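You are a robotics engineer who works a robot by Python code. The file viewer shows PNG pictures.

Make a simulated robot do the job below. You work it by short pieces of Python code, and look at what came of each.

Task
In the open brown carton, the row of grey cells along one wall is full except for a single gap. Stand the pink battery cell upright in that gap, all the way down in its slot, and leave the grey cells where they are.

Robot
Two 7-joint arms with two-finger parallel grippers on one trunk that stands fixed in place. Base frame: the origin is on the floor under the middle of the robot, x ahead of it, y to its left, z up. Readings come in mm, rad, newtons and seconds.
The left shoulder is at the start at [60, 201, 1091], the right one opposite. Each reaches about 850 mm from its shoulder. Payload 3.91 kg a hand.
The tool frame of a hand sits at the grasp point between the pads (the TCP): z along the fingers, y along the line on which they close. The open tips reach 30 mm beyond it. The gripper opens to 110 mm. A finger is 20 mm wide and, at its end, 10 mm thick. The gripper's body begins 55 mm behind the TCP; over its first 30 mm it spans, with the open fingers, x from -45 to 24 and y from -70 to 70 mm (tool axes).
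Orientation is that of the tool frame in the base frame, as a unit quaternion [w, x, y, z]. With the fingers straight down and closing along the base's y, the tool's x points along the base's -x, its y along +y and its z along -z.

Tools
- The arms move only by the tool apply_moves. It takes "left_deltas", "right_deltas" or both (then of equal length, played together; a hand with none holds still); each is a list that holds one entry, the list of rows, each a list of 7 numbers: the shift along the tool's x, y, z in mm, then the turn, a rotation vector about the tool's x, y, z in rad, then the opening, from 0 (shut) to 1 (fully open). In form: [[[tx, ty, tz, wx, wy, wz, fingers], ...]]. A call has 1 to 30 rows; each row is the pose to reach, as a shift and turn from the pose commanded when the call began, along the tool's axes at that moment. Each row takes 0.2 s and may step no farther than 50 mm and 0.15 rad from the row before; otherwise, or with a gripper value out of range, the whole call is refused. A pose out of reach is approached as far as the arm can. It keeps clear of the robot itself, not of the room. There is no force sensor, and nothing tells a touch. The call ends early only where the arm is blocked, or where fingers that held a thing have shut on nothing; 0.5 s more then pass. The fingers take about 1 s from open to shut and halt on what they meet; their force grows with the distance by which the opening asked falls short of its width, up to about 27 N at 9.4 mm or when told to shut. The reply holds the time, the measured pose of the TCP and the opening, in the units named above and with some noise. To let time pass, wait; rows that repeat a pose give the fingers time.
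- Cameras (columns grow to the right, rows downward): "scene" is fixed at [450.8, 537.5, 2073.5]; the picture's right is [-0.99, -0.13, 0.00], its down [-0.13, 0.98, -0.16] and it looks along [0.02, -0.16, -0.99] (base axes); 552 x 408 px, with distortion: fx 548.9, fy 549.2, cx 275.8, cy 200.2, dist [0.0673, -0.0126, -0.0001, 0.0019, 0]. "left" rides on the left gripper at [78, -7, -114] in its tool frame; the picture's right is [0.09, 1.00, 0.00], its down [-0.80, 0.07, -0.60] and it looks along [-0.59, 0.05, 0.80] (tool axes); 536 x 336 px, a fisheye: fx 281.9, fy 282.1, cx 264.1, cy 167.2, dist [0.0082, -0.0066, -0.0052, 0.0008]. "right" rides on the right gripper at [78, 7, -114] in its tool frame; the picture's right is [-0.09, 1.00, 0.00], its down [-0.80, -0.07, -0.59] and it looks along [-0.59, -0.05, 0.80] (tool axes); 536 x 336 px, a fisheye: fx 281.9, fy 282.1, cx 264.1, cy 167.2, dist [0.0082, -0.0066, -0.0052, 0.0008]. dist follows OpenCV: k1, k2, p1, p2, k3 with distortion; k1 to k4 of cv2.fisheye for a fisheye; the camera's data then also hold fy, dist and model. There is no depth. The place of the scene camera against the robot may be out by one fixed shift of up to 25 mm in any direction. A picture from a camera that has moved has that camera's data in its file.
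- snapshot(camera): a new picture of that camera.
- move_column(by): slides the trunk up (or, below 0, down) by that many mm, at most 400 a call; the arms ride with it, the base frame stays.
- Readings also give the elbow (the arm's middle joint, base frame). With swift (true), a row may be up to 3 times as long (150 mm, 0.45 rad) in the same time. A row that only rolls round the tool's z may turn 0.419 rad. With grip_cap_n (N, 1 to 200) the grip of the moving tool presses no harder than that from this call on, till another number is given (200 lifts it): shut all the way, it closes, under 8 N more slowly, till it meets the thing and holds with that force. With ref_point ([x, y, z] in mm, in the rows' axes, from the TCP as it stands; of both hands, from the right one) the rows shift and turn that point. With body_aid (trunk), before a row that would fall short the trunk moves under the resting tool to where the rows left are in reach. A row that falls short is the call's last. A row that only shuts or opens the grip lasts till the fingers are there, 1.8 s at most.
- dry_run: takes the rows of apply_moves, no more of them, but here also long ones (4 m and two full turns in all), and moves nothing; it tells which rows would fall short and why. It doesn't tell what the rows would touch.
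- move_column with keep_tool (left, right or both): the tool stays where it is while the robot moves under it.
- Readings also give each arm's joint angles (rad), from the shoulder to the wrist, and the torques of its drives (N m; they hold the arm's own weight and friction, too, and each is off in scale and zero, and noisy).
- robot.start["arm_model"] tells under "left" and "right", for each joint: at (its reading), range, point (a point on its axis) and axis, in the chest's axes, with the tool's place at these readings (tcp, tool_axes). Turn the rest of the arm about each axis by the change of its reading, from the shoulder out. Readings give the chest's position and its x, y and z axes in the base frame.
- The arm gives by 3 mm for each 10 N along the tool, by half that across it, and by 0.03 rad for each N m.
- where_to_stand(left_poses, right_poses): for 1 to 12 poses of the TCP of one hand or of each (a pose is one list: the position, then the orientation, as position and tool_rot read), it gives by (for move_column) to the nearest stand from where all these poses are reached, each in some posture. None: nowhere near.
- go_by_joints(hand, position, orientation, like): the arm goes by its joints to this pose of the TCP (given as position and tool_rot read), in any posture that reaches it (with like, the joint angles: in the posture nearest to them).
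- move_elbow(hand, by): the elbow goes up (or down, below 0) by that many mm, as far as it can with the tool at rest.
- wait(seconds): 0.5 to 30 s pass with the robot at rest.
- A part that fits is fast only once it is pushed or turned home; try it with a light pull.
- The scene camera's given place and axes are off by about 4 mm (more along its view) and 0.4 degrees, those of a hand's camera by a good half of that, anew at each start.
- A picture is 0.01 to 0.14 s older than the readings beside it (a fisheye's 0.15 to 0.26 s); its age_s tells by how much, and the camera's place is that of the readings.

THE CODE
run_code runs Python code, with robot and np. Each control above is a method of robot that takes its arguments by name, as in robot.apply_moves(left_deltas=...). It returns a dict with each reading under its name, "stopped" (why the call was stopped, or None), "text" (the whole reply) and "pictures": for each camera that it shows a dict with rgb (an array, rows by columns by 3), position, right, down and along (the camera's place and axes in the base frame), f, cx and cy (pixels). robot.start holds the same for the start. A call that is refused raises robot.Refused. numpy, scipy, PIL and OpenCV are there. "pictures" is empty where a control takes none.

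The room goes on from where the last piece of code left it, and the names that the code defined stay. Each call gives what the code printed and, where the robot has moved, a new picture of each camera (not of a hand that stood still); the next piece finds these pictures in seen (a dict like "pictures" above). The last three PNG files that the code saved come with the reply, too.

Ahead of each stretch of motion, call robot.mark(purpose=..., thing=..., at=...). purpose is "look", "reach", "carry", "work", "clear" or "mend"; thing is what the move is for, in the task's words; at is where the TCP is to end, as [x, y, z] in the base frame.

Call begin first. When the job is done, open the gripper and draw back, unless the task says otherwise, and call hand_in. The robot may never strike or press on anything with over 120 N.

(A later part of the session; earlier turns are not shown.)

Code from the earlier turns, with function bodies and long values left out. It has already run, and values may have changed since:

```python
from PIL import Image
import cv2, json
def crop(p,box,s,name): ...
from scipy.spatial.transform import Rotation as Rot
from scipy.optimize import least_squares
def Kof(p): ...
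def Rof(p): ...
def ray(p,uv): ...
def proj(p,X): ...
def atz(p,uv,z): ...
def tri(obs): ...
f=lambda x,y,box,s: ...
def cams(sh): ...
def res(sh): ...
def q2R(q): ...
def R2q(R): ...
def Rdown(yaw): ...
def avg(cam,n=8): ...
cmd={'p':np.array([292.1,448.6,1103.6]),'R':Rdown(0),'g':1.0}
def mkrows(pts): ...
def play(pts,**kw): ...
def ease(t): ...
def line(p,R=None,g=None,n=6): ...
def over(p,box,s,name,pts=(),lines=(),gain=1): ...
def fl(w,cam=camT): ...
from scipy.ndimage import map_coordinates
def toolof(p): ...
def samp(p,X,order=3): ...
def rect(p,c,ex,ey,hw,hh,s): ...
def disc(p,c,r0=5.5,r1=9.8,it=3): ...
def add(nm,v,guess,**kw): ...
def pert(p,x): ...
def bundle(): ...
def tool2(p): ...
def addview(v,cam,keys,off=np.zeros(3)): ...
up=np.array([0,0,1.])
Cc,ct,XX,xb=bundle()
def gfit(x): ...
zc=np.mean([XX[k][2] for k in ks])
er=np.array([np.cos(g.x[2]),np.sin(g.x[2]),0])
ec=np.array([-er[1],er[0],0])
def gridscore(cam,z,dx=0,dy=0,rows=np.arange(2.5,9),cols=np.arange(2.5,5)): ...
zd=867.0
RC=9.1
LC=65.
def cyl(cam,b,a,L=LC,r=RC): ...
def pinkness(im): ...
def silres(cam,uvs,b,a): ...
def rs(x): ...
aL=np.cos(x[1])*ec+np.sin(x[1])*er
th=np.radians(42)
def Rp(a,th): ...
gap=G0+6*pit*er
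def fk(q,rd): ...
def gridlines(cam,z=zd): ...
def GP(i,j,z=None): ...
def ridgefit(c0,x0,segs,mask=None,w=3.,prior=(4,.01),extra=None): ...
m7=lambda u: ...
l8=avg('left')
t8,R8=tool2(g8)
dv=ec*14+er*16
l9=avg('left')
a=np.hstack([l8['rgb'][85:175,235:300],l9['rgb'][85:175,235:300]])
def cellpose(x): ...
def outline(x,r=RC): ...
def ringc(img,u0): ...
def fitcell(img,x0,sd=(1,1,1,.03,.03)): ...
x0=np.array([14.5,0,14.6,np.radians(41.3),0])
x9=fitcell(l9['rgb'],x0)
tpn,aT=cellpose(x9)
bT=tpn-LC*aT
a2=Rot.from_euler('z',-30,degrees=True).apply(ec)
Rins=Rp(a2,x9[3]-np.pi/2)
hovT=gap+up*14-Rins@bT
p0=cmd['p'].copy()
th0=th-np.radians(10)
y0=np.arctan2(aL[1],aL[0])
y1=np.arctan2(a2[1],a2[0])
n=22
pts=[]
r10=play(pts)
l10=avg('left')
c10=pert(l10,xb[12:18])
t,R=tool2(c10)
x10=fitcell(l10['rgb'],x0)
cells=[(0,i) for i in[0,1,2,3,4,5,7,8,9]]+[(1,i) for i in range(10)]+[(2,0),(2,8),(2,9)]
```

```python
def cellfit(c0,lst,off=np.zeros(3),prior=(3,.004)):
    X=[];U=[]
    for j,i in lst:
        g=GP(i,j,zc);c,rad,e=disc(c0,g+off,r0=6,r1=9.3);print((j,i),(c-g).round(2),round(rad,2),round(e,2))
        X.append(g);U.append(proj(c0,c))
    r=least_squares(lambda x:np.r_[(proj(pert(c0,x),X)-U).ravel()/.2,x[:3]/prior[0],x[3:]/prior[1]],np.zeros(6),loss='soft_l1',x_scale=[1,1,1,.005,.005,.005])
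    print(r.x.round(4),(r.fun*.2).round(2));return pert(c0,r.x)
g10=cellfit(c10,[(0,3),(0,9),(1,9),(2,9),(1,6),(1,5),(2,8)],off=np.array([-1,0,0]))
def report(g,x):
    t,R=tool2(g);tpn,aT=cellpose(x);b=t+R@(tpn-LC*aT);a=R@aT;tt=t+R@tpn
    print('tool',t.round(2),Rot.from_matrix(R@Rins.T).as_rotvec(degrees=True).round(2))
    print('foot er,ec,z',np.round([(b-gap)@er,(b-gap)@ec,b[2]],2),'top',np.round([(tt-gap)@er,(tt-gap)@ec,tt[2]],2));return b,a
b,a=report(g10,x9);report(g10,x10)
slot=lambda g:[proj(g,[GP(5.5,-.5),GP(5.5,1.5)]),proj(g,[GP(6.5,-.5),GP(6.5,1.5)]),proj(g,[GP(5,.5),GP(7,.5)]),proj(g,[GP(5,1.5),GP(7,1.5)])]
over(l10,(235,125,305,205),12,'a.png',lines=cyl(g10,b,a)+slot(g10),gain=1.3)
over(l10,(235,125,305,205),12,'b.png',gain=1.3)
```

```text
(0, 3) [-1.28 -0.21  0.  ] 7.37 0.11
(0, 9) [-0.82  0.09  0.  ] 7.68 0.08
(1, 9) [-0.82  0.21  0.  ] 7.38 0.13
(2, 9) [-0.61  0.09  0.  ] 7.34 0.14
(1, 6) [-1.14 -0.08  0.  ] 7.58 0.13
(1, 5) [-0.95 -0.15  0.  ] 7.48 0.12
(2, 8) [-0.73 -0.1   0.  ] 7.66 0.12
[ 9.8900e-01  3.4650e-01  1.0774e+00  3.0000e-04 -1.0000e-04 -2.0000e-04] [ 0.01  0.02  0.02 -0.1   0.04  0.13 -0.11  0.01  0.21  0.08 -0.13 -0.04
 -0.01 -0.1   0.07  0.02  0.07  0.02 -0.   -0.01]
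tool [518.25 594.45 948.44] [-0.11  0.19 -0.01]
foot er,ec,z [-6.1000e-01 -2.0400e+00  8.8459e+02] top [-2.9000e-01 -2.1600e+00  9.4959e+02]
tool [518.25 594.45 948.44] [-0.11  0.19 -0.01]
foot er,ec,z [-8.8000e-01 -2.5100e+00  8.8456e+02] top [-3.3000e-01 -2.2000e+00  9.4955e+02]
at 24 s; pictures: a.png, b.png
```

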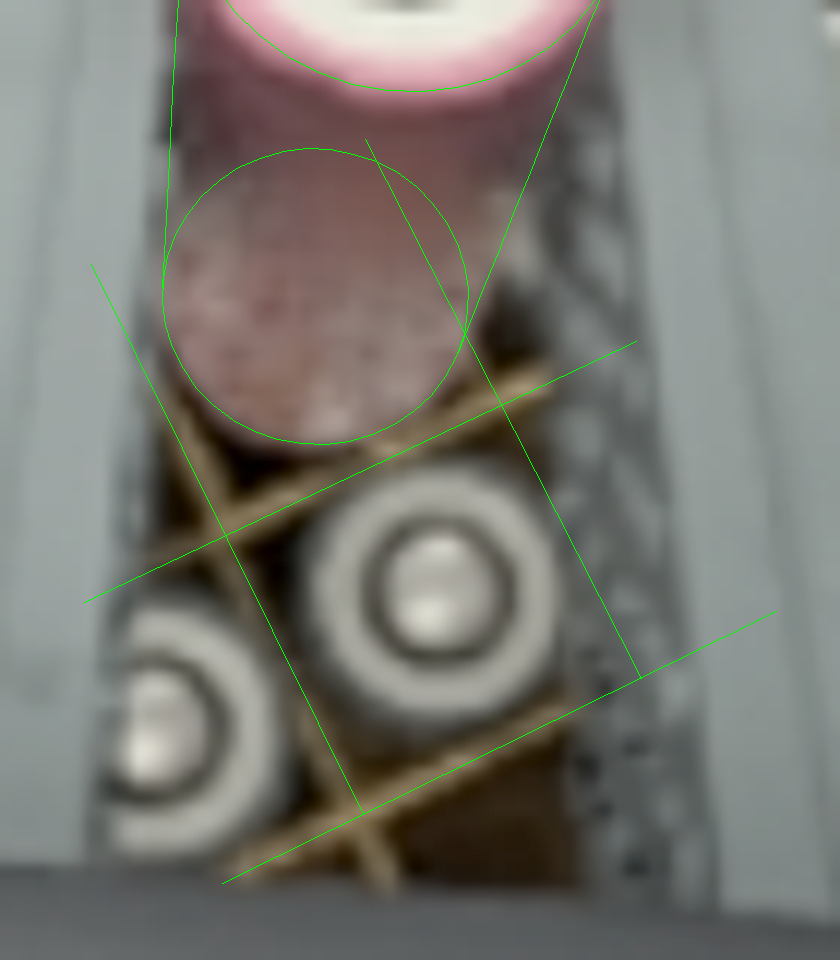

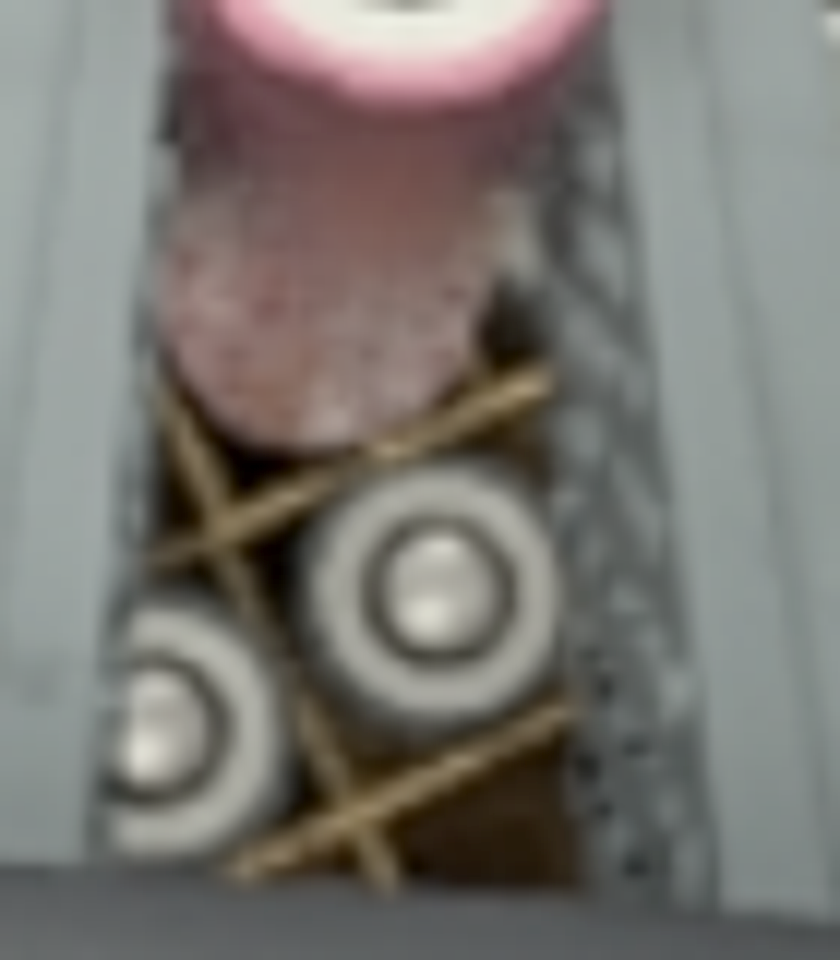

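```python
dlt=0.7*er+2.5*ec-up*10
r11=play(line(cmd['p']+dlt,n=4))
l11=avg('left')
gi=dict(g10);gi['rgb']=l11['rgb'];gi['position']=g10['position']+dlt
x11=fitcell(l11['rgb'],x0)
g11=cellfit(gi,[(0,9),(1,9),(2,9),(1,6),(1,5),(2,8),(0,3)])
xm=(x9+x10+x11)/3
b,a=report(g11,xm)
over(l11,(235,125,305,205),12,'a.png',lines=cyl(g11,b,a)+slot(g11),gain=1.3)
```

```text
stopped None cmd [515.7 598.4 939.9] meas [516.3, 599.1, 939.7] [-0.326, 0.55, 0.729, 0.244] w 16.8 tq [-5.87, -22.21, 0.84, -4.15, -0.95, 0.47, 0.03]
cell [14.53  0.07 14.71] [41.38 -0.19] r 9.41 res 0.07171334057849402 ring (array([268.24431454, 115.10033547]), np.float64(8.413888888888879)) [268.30462003 114.91826138]
(0, 9) [-0.47 -1.64  0.  ] 7.61 0.09
(1, 9) [-0.34 -1.33  0.  ] 7.32 0.1
(2, 9) [-0.44 -1.27  0.  ] 7.32 0.07
(1, 6) [-0.11 -1.31  0.  ] 7.52 0.13
(1, 5) [ 0.34 -0.65  0.  ] 7.13 0.27
(2, 8) [-0.45 -1.27  0.  ] 7.55 0.11
(0, 3) [ 0.22 -1.05  0.  ] 7.22 0.17
[ 2.9890e-01 -8.7230e-01 -1.0536e+00  1.0000e-03  7.0000e-04  8.0000e-04] [ 0.19 -0.07 -0.12  0.07 -0.08  0.01  0.08 -0.2  -0.67  0.39  0.09 -0.04
  0.09 -0.02  0.02 -0.06 -0.07  0.05  0.04  0.04]
tool [516.99 597.53 939.7 ] [-0.04  0.18 -0.06]
foot er,ec,z [7.0000e-01 6.8000e-01 8.7581e+02] top [1.0300e+00 8.5000e-01 9.4081e+02]
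at 26 s; pictures: scene, left, a.png
```

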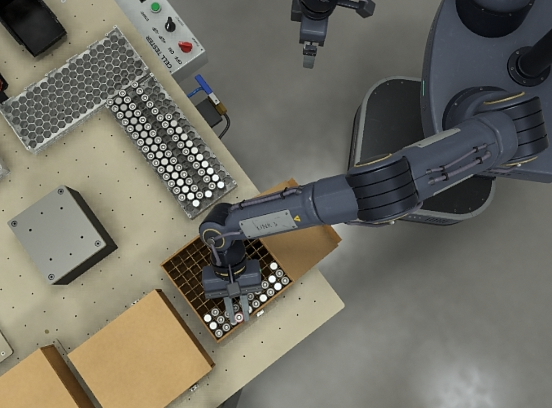

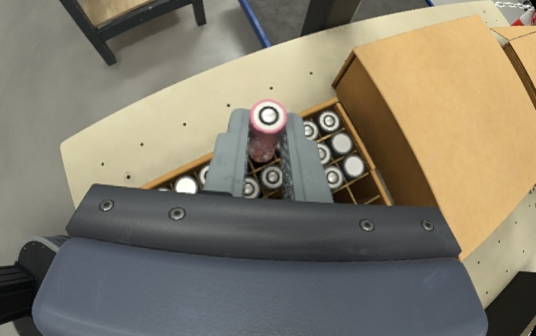

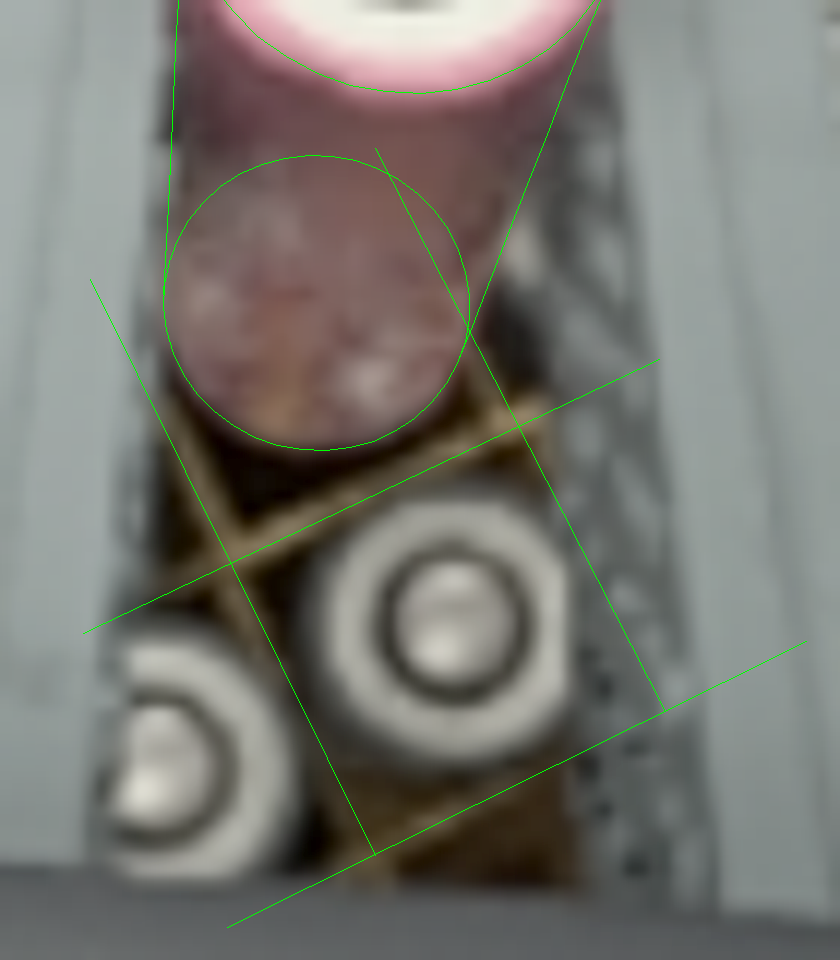

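```python
dlt=-0.6*er-0.45*ec-up*6.5
r12=play(line(cmd['p']+dlt,n=3))
l12=avg('left')
gi=dict(g11);gi['rgb']=l12['rgb'];gi['position']=g11['position']+dlt
x12=fitcell(l12['rgb'],x0)
g12=cellfit(gi,[(0,9),(1,9),(2,9),(1,6),(2,8),(0,3)])
b,a=report(g12,xm)
over(l12,(235,125,305,205),12,'a.png',lines=cyl(g12,b,a)+slot(g12),gain=1.3)
```

```text
stopped None cmd [515.6 597.7 933.4] meas [515.8, 597.3, 932.4] [-0.326, 0.55, 0.729, 0.244] w 16.8 tq [-5.73, -23.69, 0.74, -3.71, -0.95, 0.42, 0.01]
cell [14.51  0.07 14.7 ] [41.92 -0.26] r 9.4 res 0.08167648525620658 ring (array([268.25079764, 115.08075528]), np.float64(8.42499999999999)) [268.29653271 114.96800522]
(0, 9) [0.16 0.54 0.  ] 7.61 0.09
(1, 9) [0.12 0.74 0.  ] 7.32 0.12
(2, 9) [0.26 0.72 0.  ] 7.31 0.14
(1, 6) [-0.    0.56  0.  ] 7.64 0.15
(2, 8) [0.27 0.48 0.  ] 7.6 0.1
(0, 3) [-0.06  0.65  0.  ] 7.28 0.13
[-0.0476  0.6827  0.2284  0.0007 -0.001  -0.0008] [ 0.05 -0.15  0.05  0.14 -0.09  0.11  0.11 -0.02 -0.09 -0.19 -0.04  0.08
 -0.    0.05  0.02  0.04 -0.05 -0.04]
tool [516.91 596.24 932.85] [-0.03  0.24 -0.  ]
foot er,ec,z [-3.3000e-01 -1.0000e-01  8.6898e+02] top [3.0000e-02 1.0000e-02 9.3398e+02]
at 27 s; pictures: scene, left, a.png
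```

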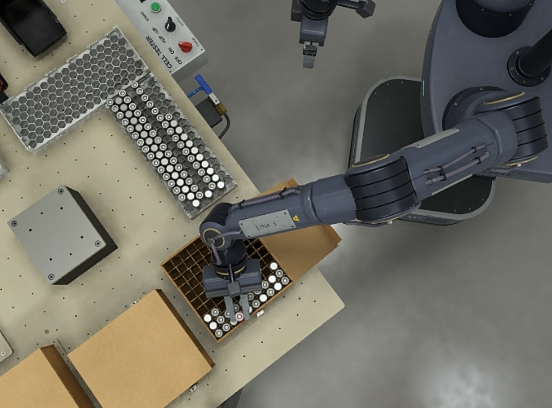

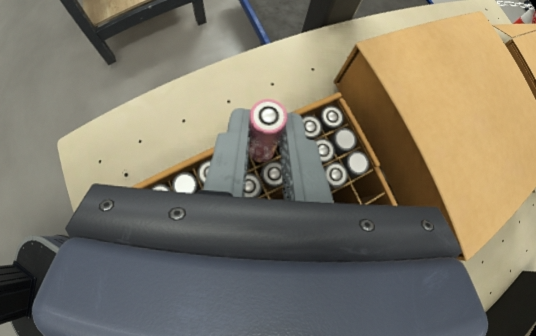

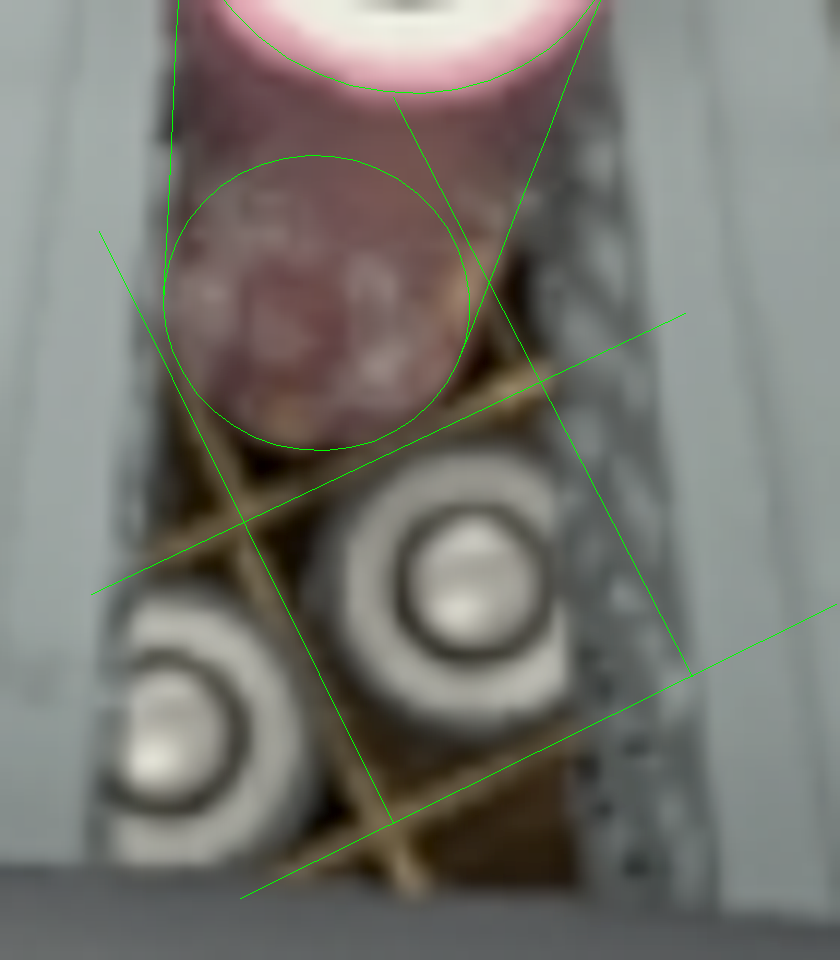

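```python
p0=cmd['p'].copy();lat=0.2*er+0.35*ec;dlt=lat-up*7
r13=play([(p0+lat-up*h,Rins,0.) for h in(0.6,2,4.5,7)])
l13=avg('left')
gi=dict(g12);gi['rgb']=l13['rgb'];gi['position']=g12['position']+dlt
x13=fitcell(l13['rgb'],x0)
g13=cellfit(gi,[(0,9),(1,9),(2,9),(1,6),(2,8),(0,3)])
b,a=report(g13,xm)
over(l13,(235,90,305,205),9,'a.png',lines=cyl(g13,b,a)+slot(g13),gain=1.3)
```

```text
stopped None cmd [515.5 598.1 926.4] meas [515.8, 596.8, 927.4] [-0.328, 0.55, 0.729, 0.243] w 16.8 tq [-5.21, -20.29, 1.03, -3.72, -0.32, 0.0, 0.05]
cell [14.52  0.08 14.7 ] [42.11 -0.05] r 9.38 res 0.07000507747841637 ring (array([268.24289616, 115.07250049]), np.float64(8.418055555555545)) [268.32040344 114.94381509]
(0, 9) [-0.74 -1.46  0.  ] 7.46 0.14
(1, 9) [-0.95 -1.1   0.  ] 7.15 0.1
(2, 9) [-1.26 -0.84  0.  ] 7.17 0.08
(1, 6) [-0.37 -0.52  0.  ] 7.4 0.12
(2, 8) [-1.07 -0.64  0.  ] 7.46 0.1
(0, 3) [0.78 0.42 0.  ] 7.11 0.14
[ 5.980e-01 -2.080e-01 -3.626e+00  2.000e-04 -1.900e-03 -1.200e-03] [ 0.05 -0.05 -0.09  0.04 -0.07  0.08  0.2  -0.25  0.02 -0.01 -0.08  0.11
  0.04 -0.01 -0.24  0.01 -0.09 -0.06]
tool [517.07 596.19 929.46] [-0.05  0.33  0.09]
foot er,ec,z [-3.7000e-01 -1.8000e-01  8.6559e+02] top [ 8.0000e-02 -1.2000e-01  9.3059e+02]
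at 28 s; pictures: scene, left, a.png
```

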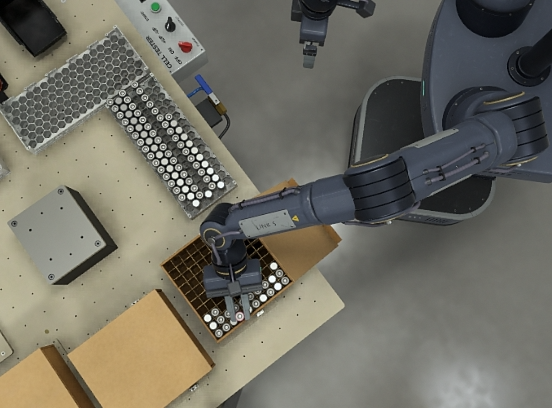

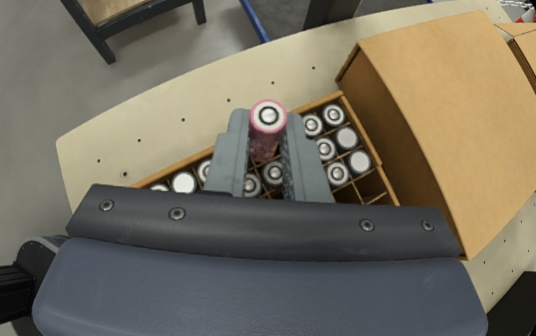

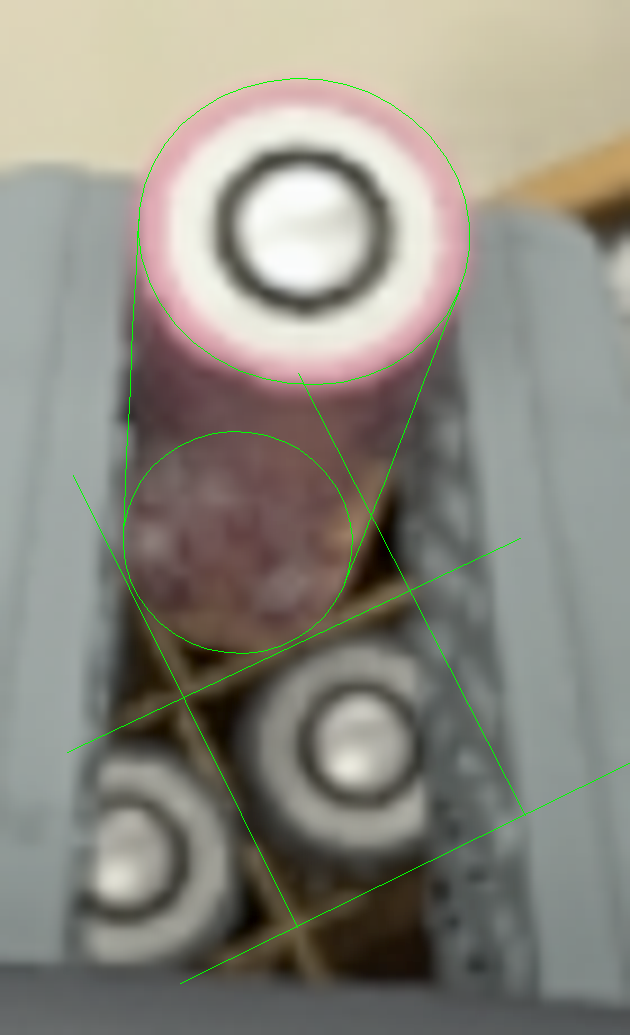

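```python
def ridgeoff(g,X0_,X1_,nv,z):
    s=np.arange(-2.2,2.21,.05);P_=np.linspace(X0_,X1_,12);P_[:,2]=z
    im=samp(g,P_[:,None,:]+s[None,:,None]*nv).mean(0);pr=im[:,0]-0.9*im[:,2]
    pr=im[:,0]
    base=max(pr[:12].min(),pr[-12:].min());w=np.clip(pr-(base+.4*(pr[12:-12].max()-base)),0,None);w[:8]=0;w[-8:]=0
    return round(float(w@s/w.sum()),2)
for g in(g10,g11,g12,g13):
    print('ec',[ridgeoff(g,GP(i0,j),GP(i1,j),ec,zd) for i0,i1,j in[(5.3,5.42,.5),(5.58,5.75,.5),(6.25,6.42,.5),(8.58,8.75,.5),(9.25,9.42,.5),(5.58,5.8,1.5),(9.25,9.42,1.5),(8.58,8.8,2.5),(8.7,9.3,3.5)]],
      'er',[ridgeoff(g,GP(i,j0),GP(i,j1),er,zd) for i,j0,j1 in[(5.5,.25,.42),(5.5,.58,.75),(5.5,1.25,1.42),(5.5,1.58,1.7),(6.5,.3,.42),(8.5,.3,.42),(8.5,2.6,3.4)]])
# foot outline in luminance, against dark ground
tpn,aT=cellpose(xm);bT=tpn-LC*aT
t13,R13=tool2(g13);erT=R13.T@er;ecT=R13.T@ec
ims=[]
for l in(l9,l10,l11,l12,l13):
    c=dict(ct);c['rgb']=l['rgb'];im=rect(c,bT,erT,-ecT,14,14,14);im=(255*(im/255.)**(1/1.6)).astype(np.uint8).copy()
    for an in np.radians(np.arange(0,360,10)): cv2.circle(im,(int(round(196+9.1*14*np.cos(an))),int(round(196+9.1*14*np.sin(an)))),1,(0,255,0),-1)
    ims.append(im)
Image.fromarray(np.vstack([np.hstack(ims[:3]),np.hstack(ims[3:]+[ims[0]*0])])).save('a.png')
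```

```text
ec [0.33, 0.4, 0.36, 0.39, 0.43, 0.17, -1.24, 0.0, -0.11] er [0.44, -0.6, -0.43, -0.47, -0.88, -0.82, -0.79]
ec [0.33, 0.26, 0.29, 0.3, 0.37, 0.19, 0.12, -0.09, -0.2] er [0.37, -0.62, -0.21, -1.76, -0.68, -1.07, -0.93]
ec [0.23, 0.26, 0.23, 0.32, -1.76, 0.02, 0.08, -0.15, -0.32] er [0.34, -0.73, -0.55, -0.56, -0.21, -1.04, -0.95]
ec [0.32, 0.17, 0.15, 0.18, 0.33, -0.01, 0.18, -0.12, -0.27] er [0.51, -0.66, -0.44, -0.37, 1.76, -1.08, -0.82]
at 28 s; pictures: a.png
```

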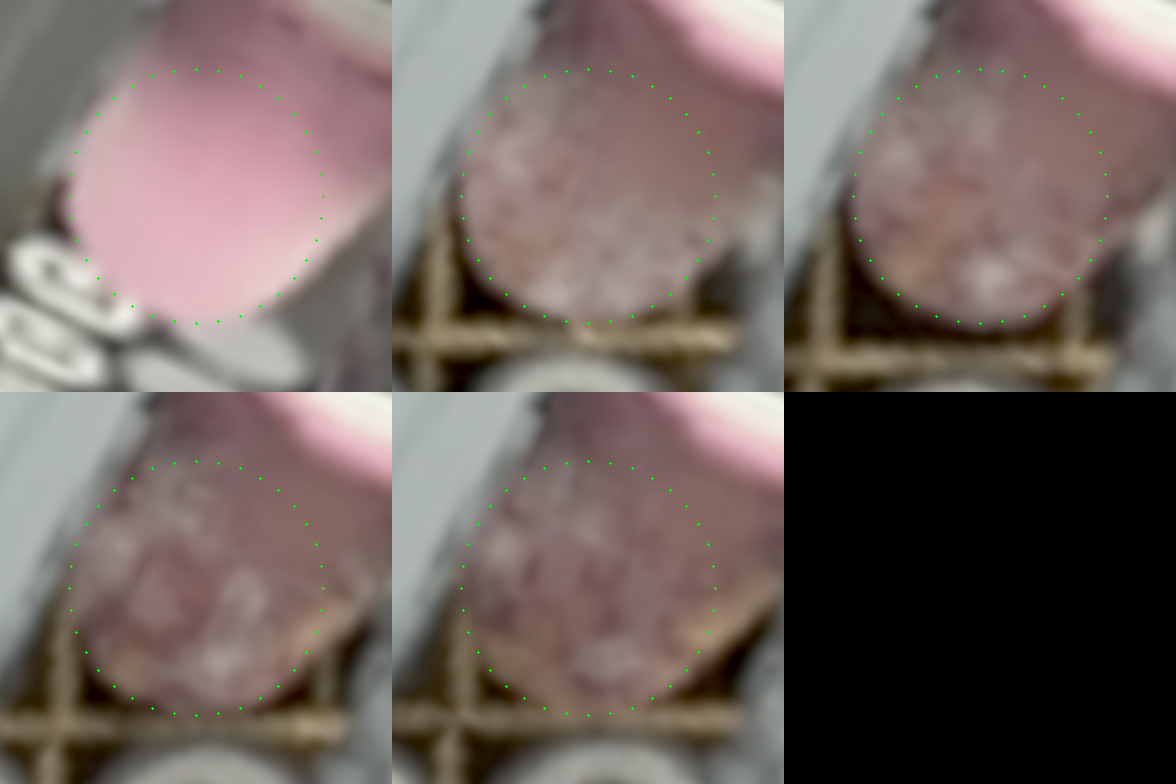

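```python
def rgrid(cam,z,c,hw,hh,s,gain=1.5):
    cc=c.copy();cc[2]=z;im=rect(cam,cc,er,-ec,hw,hh,s);im=(255*(im/255.)**(1/gain)).astype(np.uint8).copy()
    for i in np.arange(-.5,10):
        for j in np.arange(-.5,10):
            d=GP(i,j)-cc;cv2.drawMarker(im,(int(round((d@er+hw)*s)),int(round((-d@ec+hh)*s))),(0,255,0),cv2.MARKER_CROSS,15,1)
    return im
Image.fromarray(rgrid(Cc['l5'],zd,GP(6,1),55,45,10)).save('a.png')
Image.fromarray(rgrid(Cc['l5'],zd,GP(4.5,4.5),110,110,5)).save('b.png')
Image.fromarray(np.vstack([rgrid(g11,zd,GP(7,.7),55,32,9),rgrid(Cc['l0'],zd,GP(5,.7),55,32,9)])).save('c.png')
```

```text
at 28 s; pictures: a.png, b.png, c.png
```

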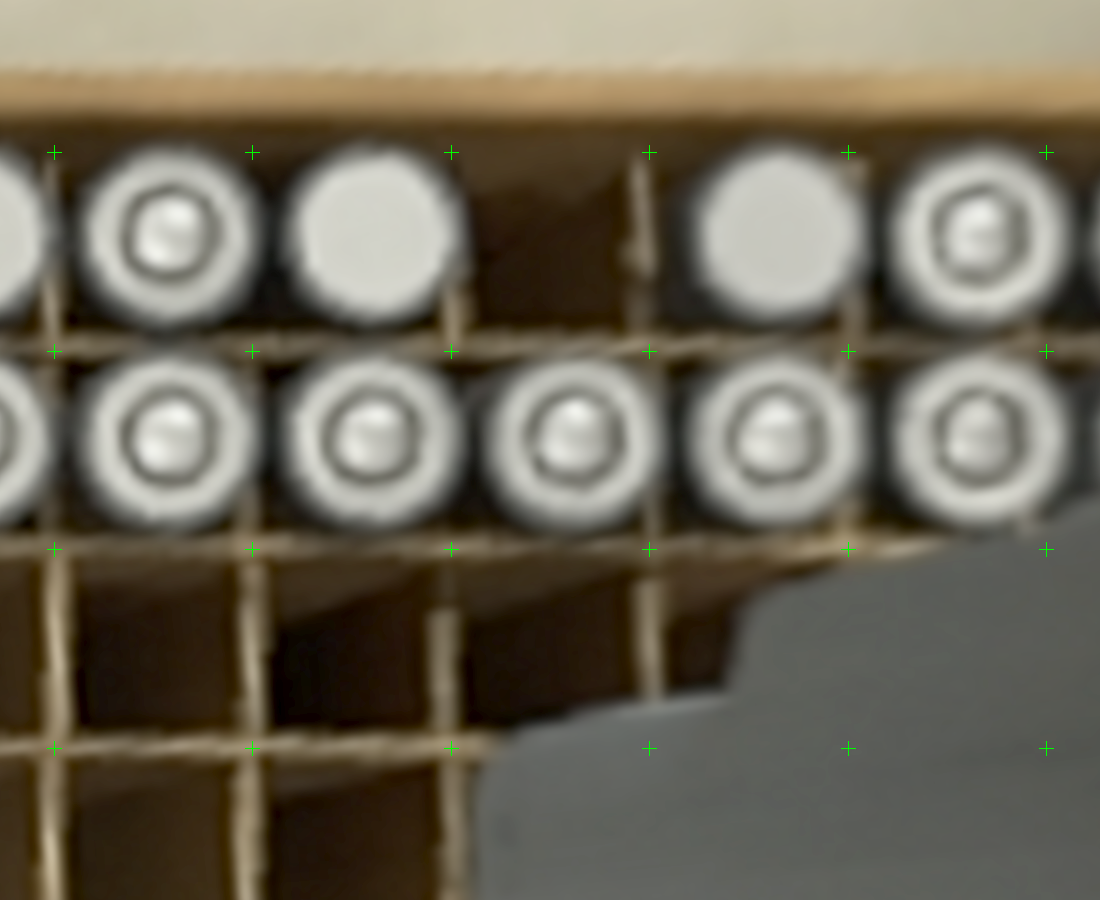

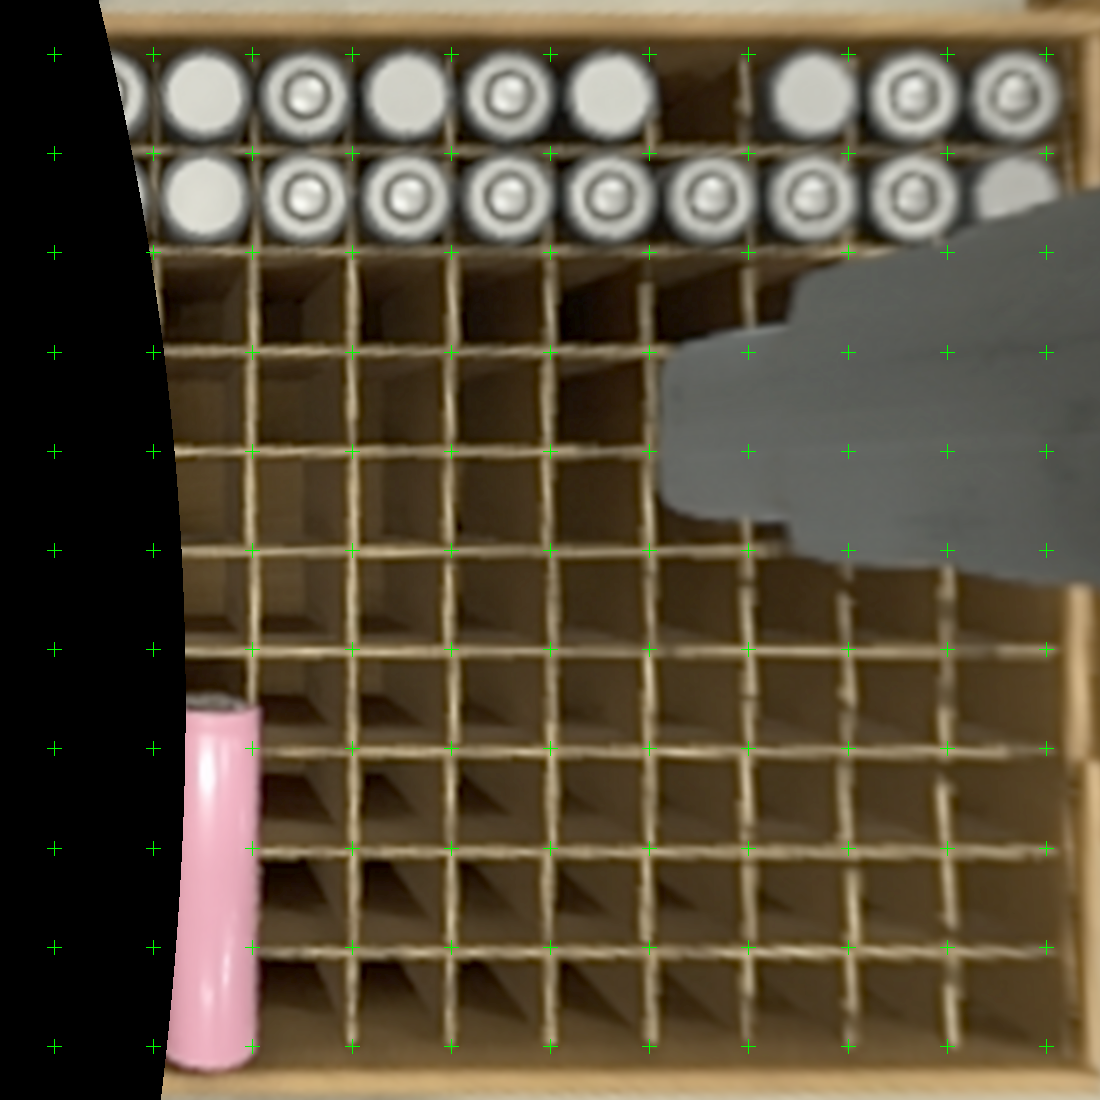

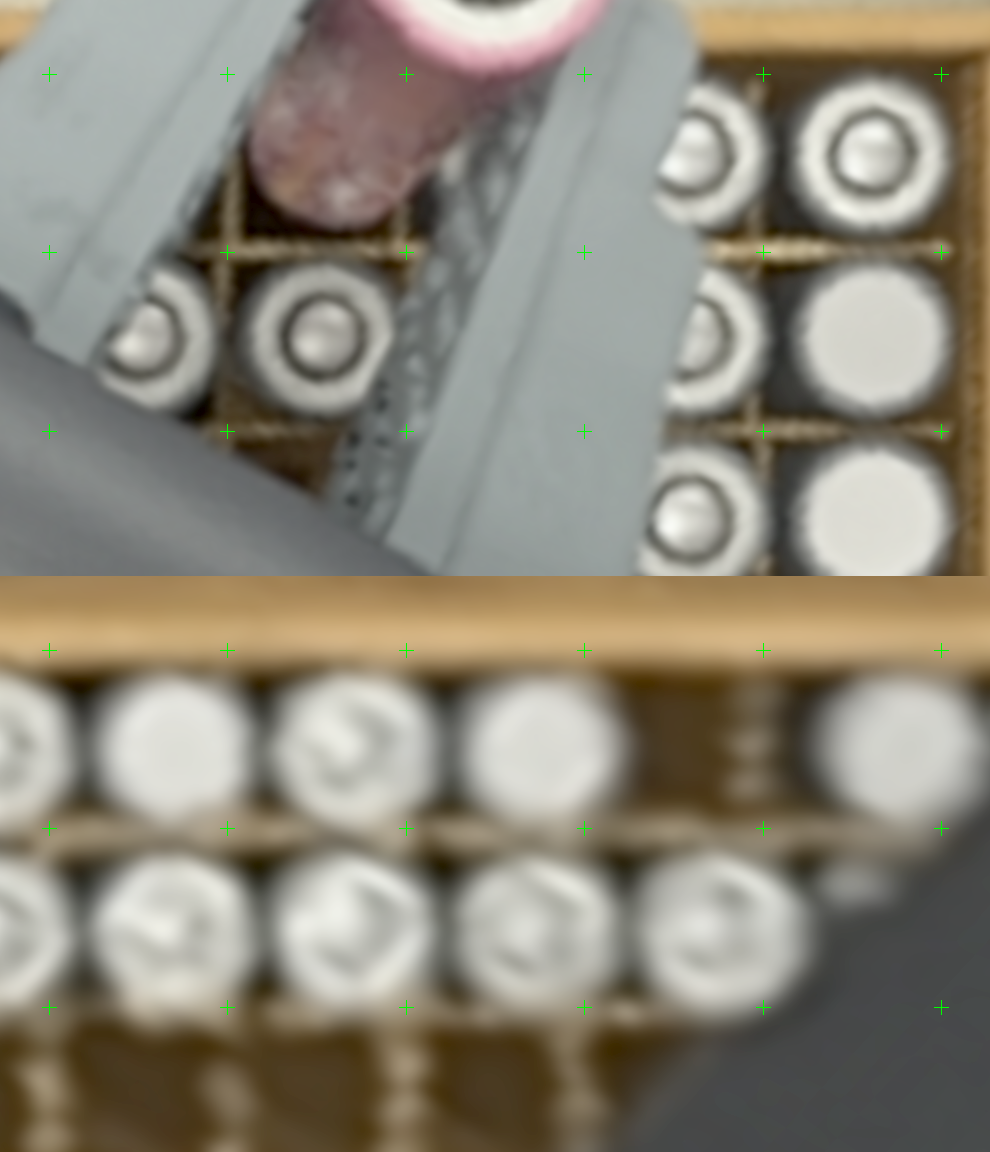

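```python
def look(gprev,dlt,name='a.png',lst=[(0,9),(1,9),(2,9),(1,6),(2,8),(0,3)]):
    l=avg('left');gi=dict(gprev);gi['rgb']=l['rgb'];gi['position']=gprev['position']+dlt
    x=fitcell(l['rgb'],x0);g=cellfit(gi,lst);b,a=report(g,xm)
    over(l,(235,90,305,205),9,name,lines=cyl(g,b,a)+slot(g),gain=1.3);return g
dlt=0.9*ec+0.2*er
r14=play(line(cmd['p']+dlt,n=2))
g14=look(g13,dlt)
```

```text
stopped None cmd [515.  598.8 926.4] meas [515.9, 596.9, 927.4] [-0.328, 0.55, 0.729, 0.243] w 16.8 tq [-4.39, -20.89, 1.22, -3.66, -0.36, -0.03, 0.04]
cell [14.59  0.09 14.64] [42.05  0.29] r 9.35 res 0.06489281948142081 ring (array([268.25254693, 115.06705031]), np.float64(8.412499999999989)) [268.36036449 114.87064851]
(0, 9) [0.26 1.99 0.  ] 7.71 0.1
(1, 9) [0.68 1.91 0.  ] 7.37 0.12
(2, 9) [0.85 1.75 0.  ] 7.4 0.1
(1, 6) [-0.39  1.04  0.  ] 7.29 0.2
(2, 8) [0.49 1.52 0.  ] 7.77 0.12
(0, 3) [-0.55  1.05  0.  ] 7.3 0.1
[ 3.3200e-01  1.1341e+00  1.8898e+00 -5.0000e-04 -3.6000e-03  2.0000e-04] [ 0.15  0.01 -0.18 -0.01 -0.17  0.02  0.65 -0.16  0.03  0.05 -0.11  0.07
  0.02  0.08  0.13 -0.02 -0.18  0.01]
tool [516.82 596.21 927.36] [-0.15  0.51  0.11]
foot er,ec,z [-7.6000e-01  8.0000e-02  8.6348e+02] top [-9.0000e-02  7.0000e-02  9.2847e+02]
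at 28 s; pictures: scene, a.png
```

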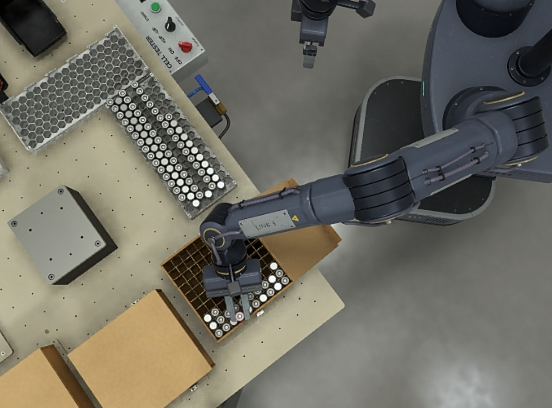

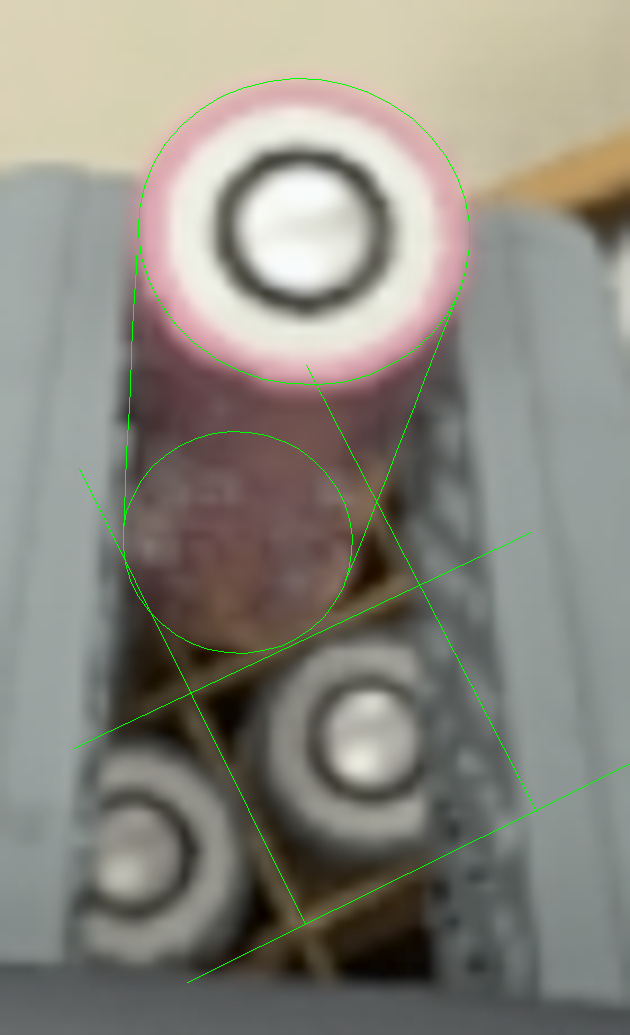

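```python
dlt=-up*4
r15=play(line(cmd['p']+dlt,n=3))
import time;time.sleep(0.5)
g15=look(g14,dlt*.7)
```

```text
stopped None cmd [515.  598.8 922.4] meas [516.1, 596.9, 926.9] [-0.328, 0.55, 0.728, 0.244] w 16.8 tq [-4.16, -16.42, 1.26, -2.85, 0.37, -0.27, 0.09]
cell [14.55  0.11 14.65] [42.06  0.14] r 9.38 res 0.07428136849199589 ring (array([268.30532345, 115.06165101]), np.float64(8.423611111111102)) [268.39740234 114.94137734]
(0, 9) [-0.65 -1.46  0.  ] 7.55 0.1
(1, 9) [-0.63 -1.19  0.  ] 7.16 0.13
(2, 9) [-0.8  -0.96  0.  ] 7.21 0.11
(1, 6) [-0.54 -0.83  0.  ] 7.15 0.18
(2, 8) [-0.77 -0.81  0.  ] 7.52 0.08
(0, 3) [ 0.6  -0.18  0.  ] 7.2 0.09
[ 7.7850e-01 -4.5830e-01 -2.4226e+00  6.0000e-04 -2.4000e-03 -1.0000e-04] [ 0.15 -0.03 -0.13 -0.03 -0.16  0.03  0.53 -0.09  0.01  0.06 -0.11  0.06
  0.05 -0.03 -0.16  0.03 -0.12 -0.01]
tool [517.11 596.35 927.07] [-0.16  0.64  0.15]
foot er,ec,z [-5.8000e-01  8.0000e-02  8.6319e+02] top [ 2.1000e-01 -3.0000e-02  9.2818e+02]
at 29 s; pictures: scene, a.png
```

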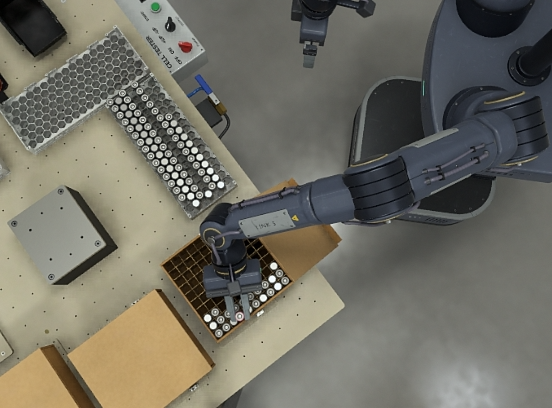

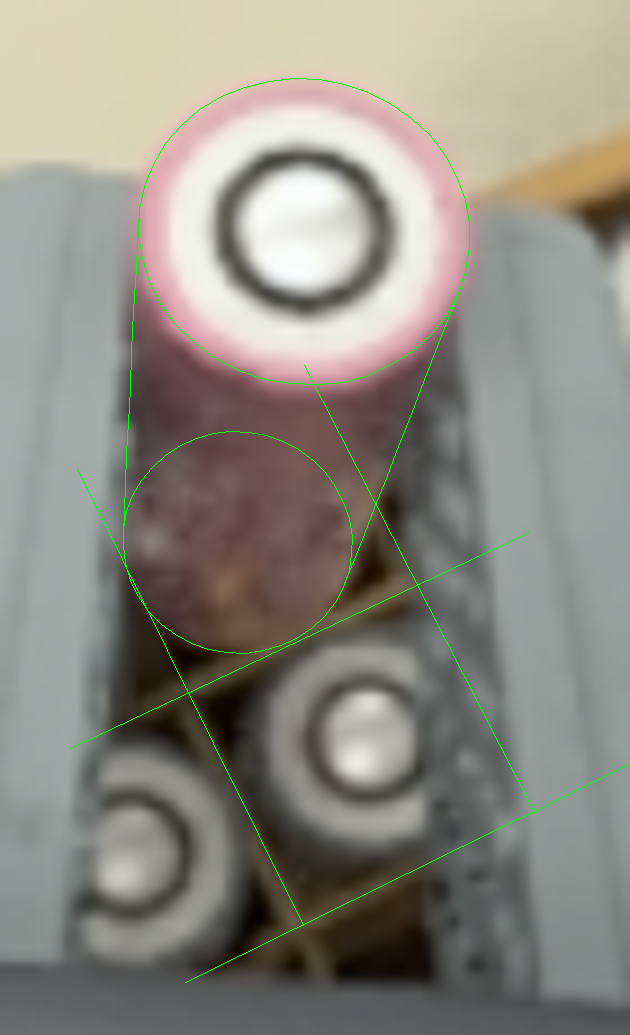

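```python
l16=avg('left',16);g16=dict(g15);g16['rgb']=l16['rgb']
ims=[rgrid(g,zd,GP(6,.35),19,19,10,gain=1.9) for g in(g11,g12,g13,g14,g15,g16)]
Image.fromarray(np.vstack([np.hstack(ims[:3]),np.hstack(ims[3:])])).save('a.png')
for g in(g12,g13,g14,g15,g16):
    print('ec',[ridgeoff(g,GP(i0,j),GP(i1,j),ec,zd) for i0,i1,j in[(5.3,5.42,.5),(5.58,5.75,.5),(6.25,6.42,.5),(8.58,8.75,.5)]],
      'er',[ridgeoff(g,GP(i,j0),GP(i,j1),er,zd) for i,j0,j1 in[(5.5,.25,.42),(5.5,.58,.75),(5.5,1.25,1.42),(6.5,.3,.42),(8.5,.3,.42),(8.5,2.6,3.4)]])
s15=avg('scene');crop(s15,(200,280,270,345),12,'b.png')
print([r['pictures']['left']['age_s'] for r in l16['rs']], np.abs(l16['rs'][0]['pictures']['left']['rgb'].astype(int)-l16['rs'][1]['pictures']['left']['rgb']).mean())
def jac(rd):
    q=np.array(rd['left_joint angles']);J=[]
    p,R,_=fk(q,rd)
    for i in range(7):
        d=np.zeros(7);d[i]=1e-4;p2,R2,_=fk(q+d,rd);J.append((p2+R2@bT-p-R@bT)/1e-4/1000)
    return np.array(J)
base=np.mean([r['left_joint torques'] for r in(r10,r11,r12)],0);W=1/np.array([.3,.6,.2,.25,.07,.06,.03])
for r in(r13,r14,r15):
    F=-np.linalg.lstsq(jac(r)*W[:,None],(np.array(r['left_joint torques'])-base)*W,rcond=None)[0];print('force on cell',round(F@er,1),round(F@ec,1),round(F[2],1))
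```

```text
ec [0.23, 0.26, 0.23, 0.32] er [0.34, -0.73, -0.55, -0.21, -1.04, -0.95]
ec [0.32, 0.17, 0.15, 0.18] er [0.51, -0.66, -0.44, 1.76, -1.08, -0.82]
ec [0.31, 0.32, 0.28, 0.35] er [0.68, -0.53, -0.39, 1.75, -1.15, -0.77]
ec [0.26, 0.24, 0.22, 0.27] er [1.76, -0.65, -0.42, 1.76, -1.25, -0.94]
ec [0.26, 0.24, 0.22, 0.27] er [1.76, -0.64, -0.41, 1.76, -1.26, -0.94]
[0.188, 0.188, 0.188, 0.188, 0.188, 0.188, 0.188, 0.188, 0.188, 0.188, 0.188, 0.188, 0.188, 0.188, 0.188, 0.188] 5.172048981284056
force on cell -0.7 0.1 4.2
force on cell -1.1 -0.3 4.8
force on cell -0.8 -0.3 9.1
at 29 s; pictures: a.png, b.png
```

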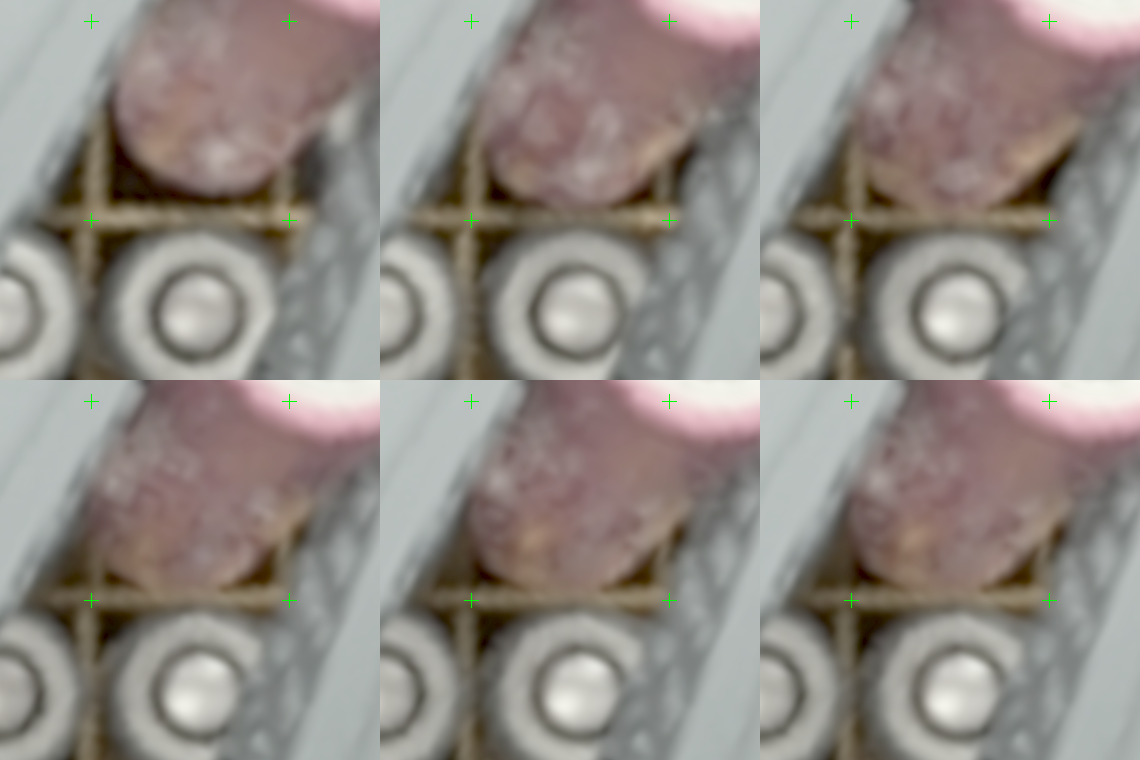

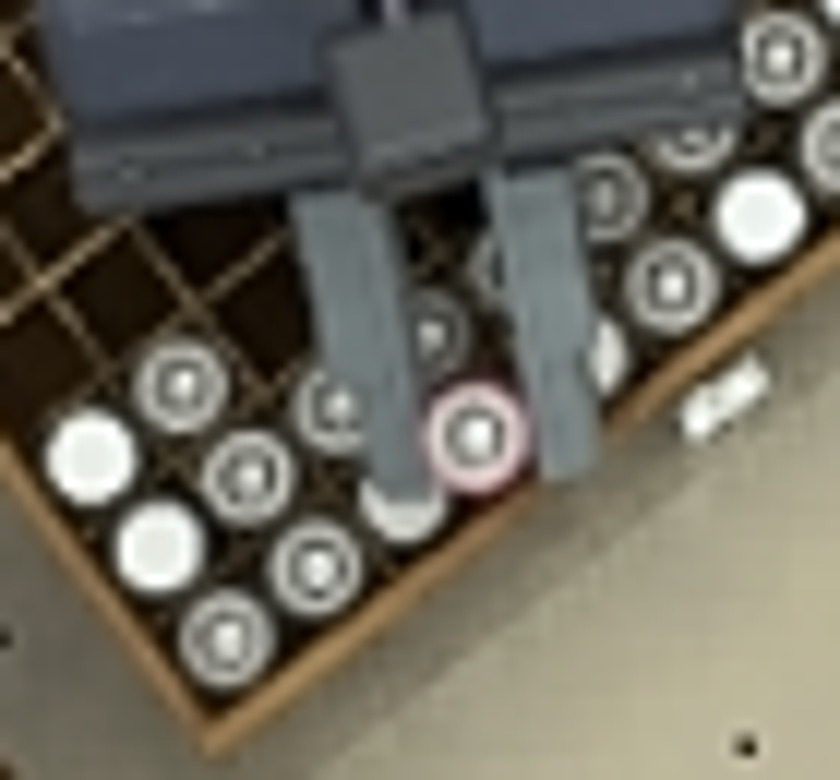

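```python
p0=cmd['p'].copy()
r16=play([(p0+up*h+er*e,Rins,0.) for h,e in[(2.5,0.1),(4.6,0.4),(4.6,0.8),(4.4,1.2),(3.8,1.4)]])
time.sleep(0.5)
def force(r):
    F=-np.linalg.lstsq(jac(r)*W[:,None],(np.array(r['left_joint torques'])-base)*W,rcond=None)[0];print('force on cell er,ec,z',round(F@er,1),round(F@ec,1),round(F[2],1))
force(r16);g16=look(g15,np.zeros(3))
```

```text
stopped None cmd [515.9 599.8 926.2] meas [516.5, 599.3, 927.5] [-0.325, 0.551, 0.729, 0.244] w 16.8 tq [-5.07, -23.32, 0.94, -4.11, -0.87, 0.43, 0.02]
force on cell er,ec,z -0.2 -0.3 0.6
cell [14.54  0.12 14.62] [42.3  -0.12] r 9.39 res 0.06431079958597956 ring (array([268.33766068, 115.04711419]), np.float64(8.415277777777767)) [268.40812304 114.98916742]
(0, 9) [-0.52 -0.98  0.  ] 7.62 0.08
(1, 9) [-0.4  -0.79  0.  ] 7.26 0.1
(2, 9) [-0.39 -0.79  0.  ] 7.32 0.08
(1, 6) [-0.42 -0.96  0.  ] 7.54 0.15
(2, 8) [-0.43 -0.94  0.  ] 7.66 0.1
(0, 3) [-0.41 -1.09  0.  ] 7.26 0.14
[ 7.257e-01 -6.474e-01  3.505e-01  6.000e-04  0.000e+00  1.600e-03] [ 0.08 -0.09 -0.09  0.07 -0.04  0.07 -0.01  0.02  0.06 -0.06  0.   -0.01
  0.05 -0.04  0.02  0.03  0.    0.08]
tool [517.55 597.33 926.91] [-0.13  0.67  0.06]
foot er,ec,z [4.6000e-01 4.8000e-01 8.6305e+02] top [1.2500e+00 3.2000e-01 9.2804e+02]
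at 30 s; pictures: scene, a.png
```

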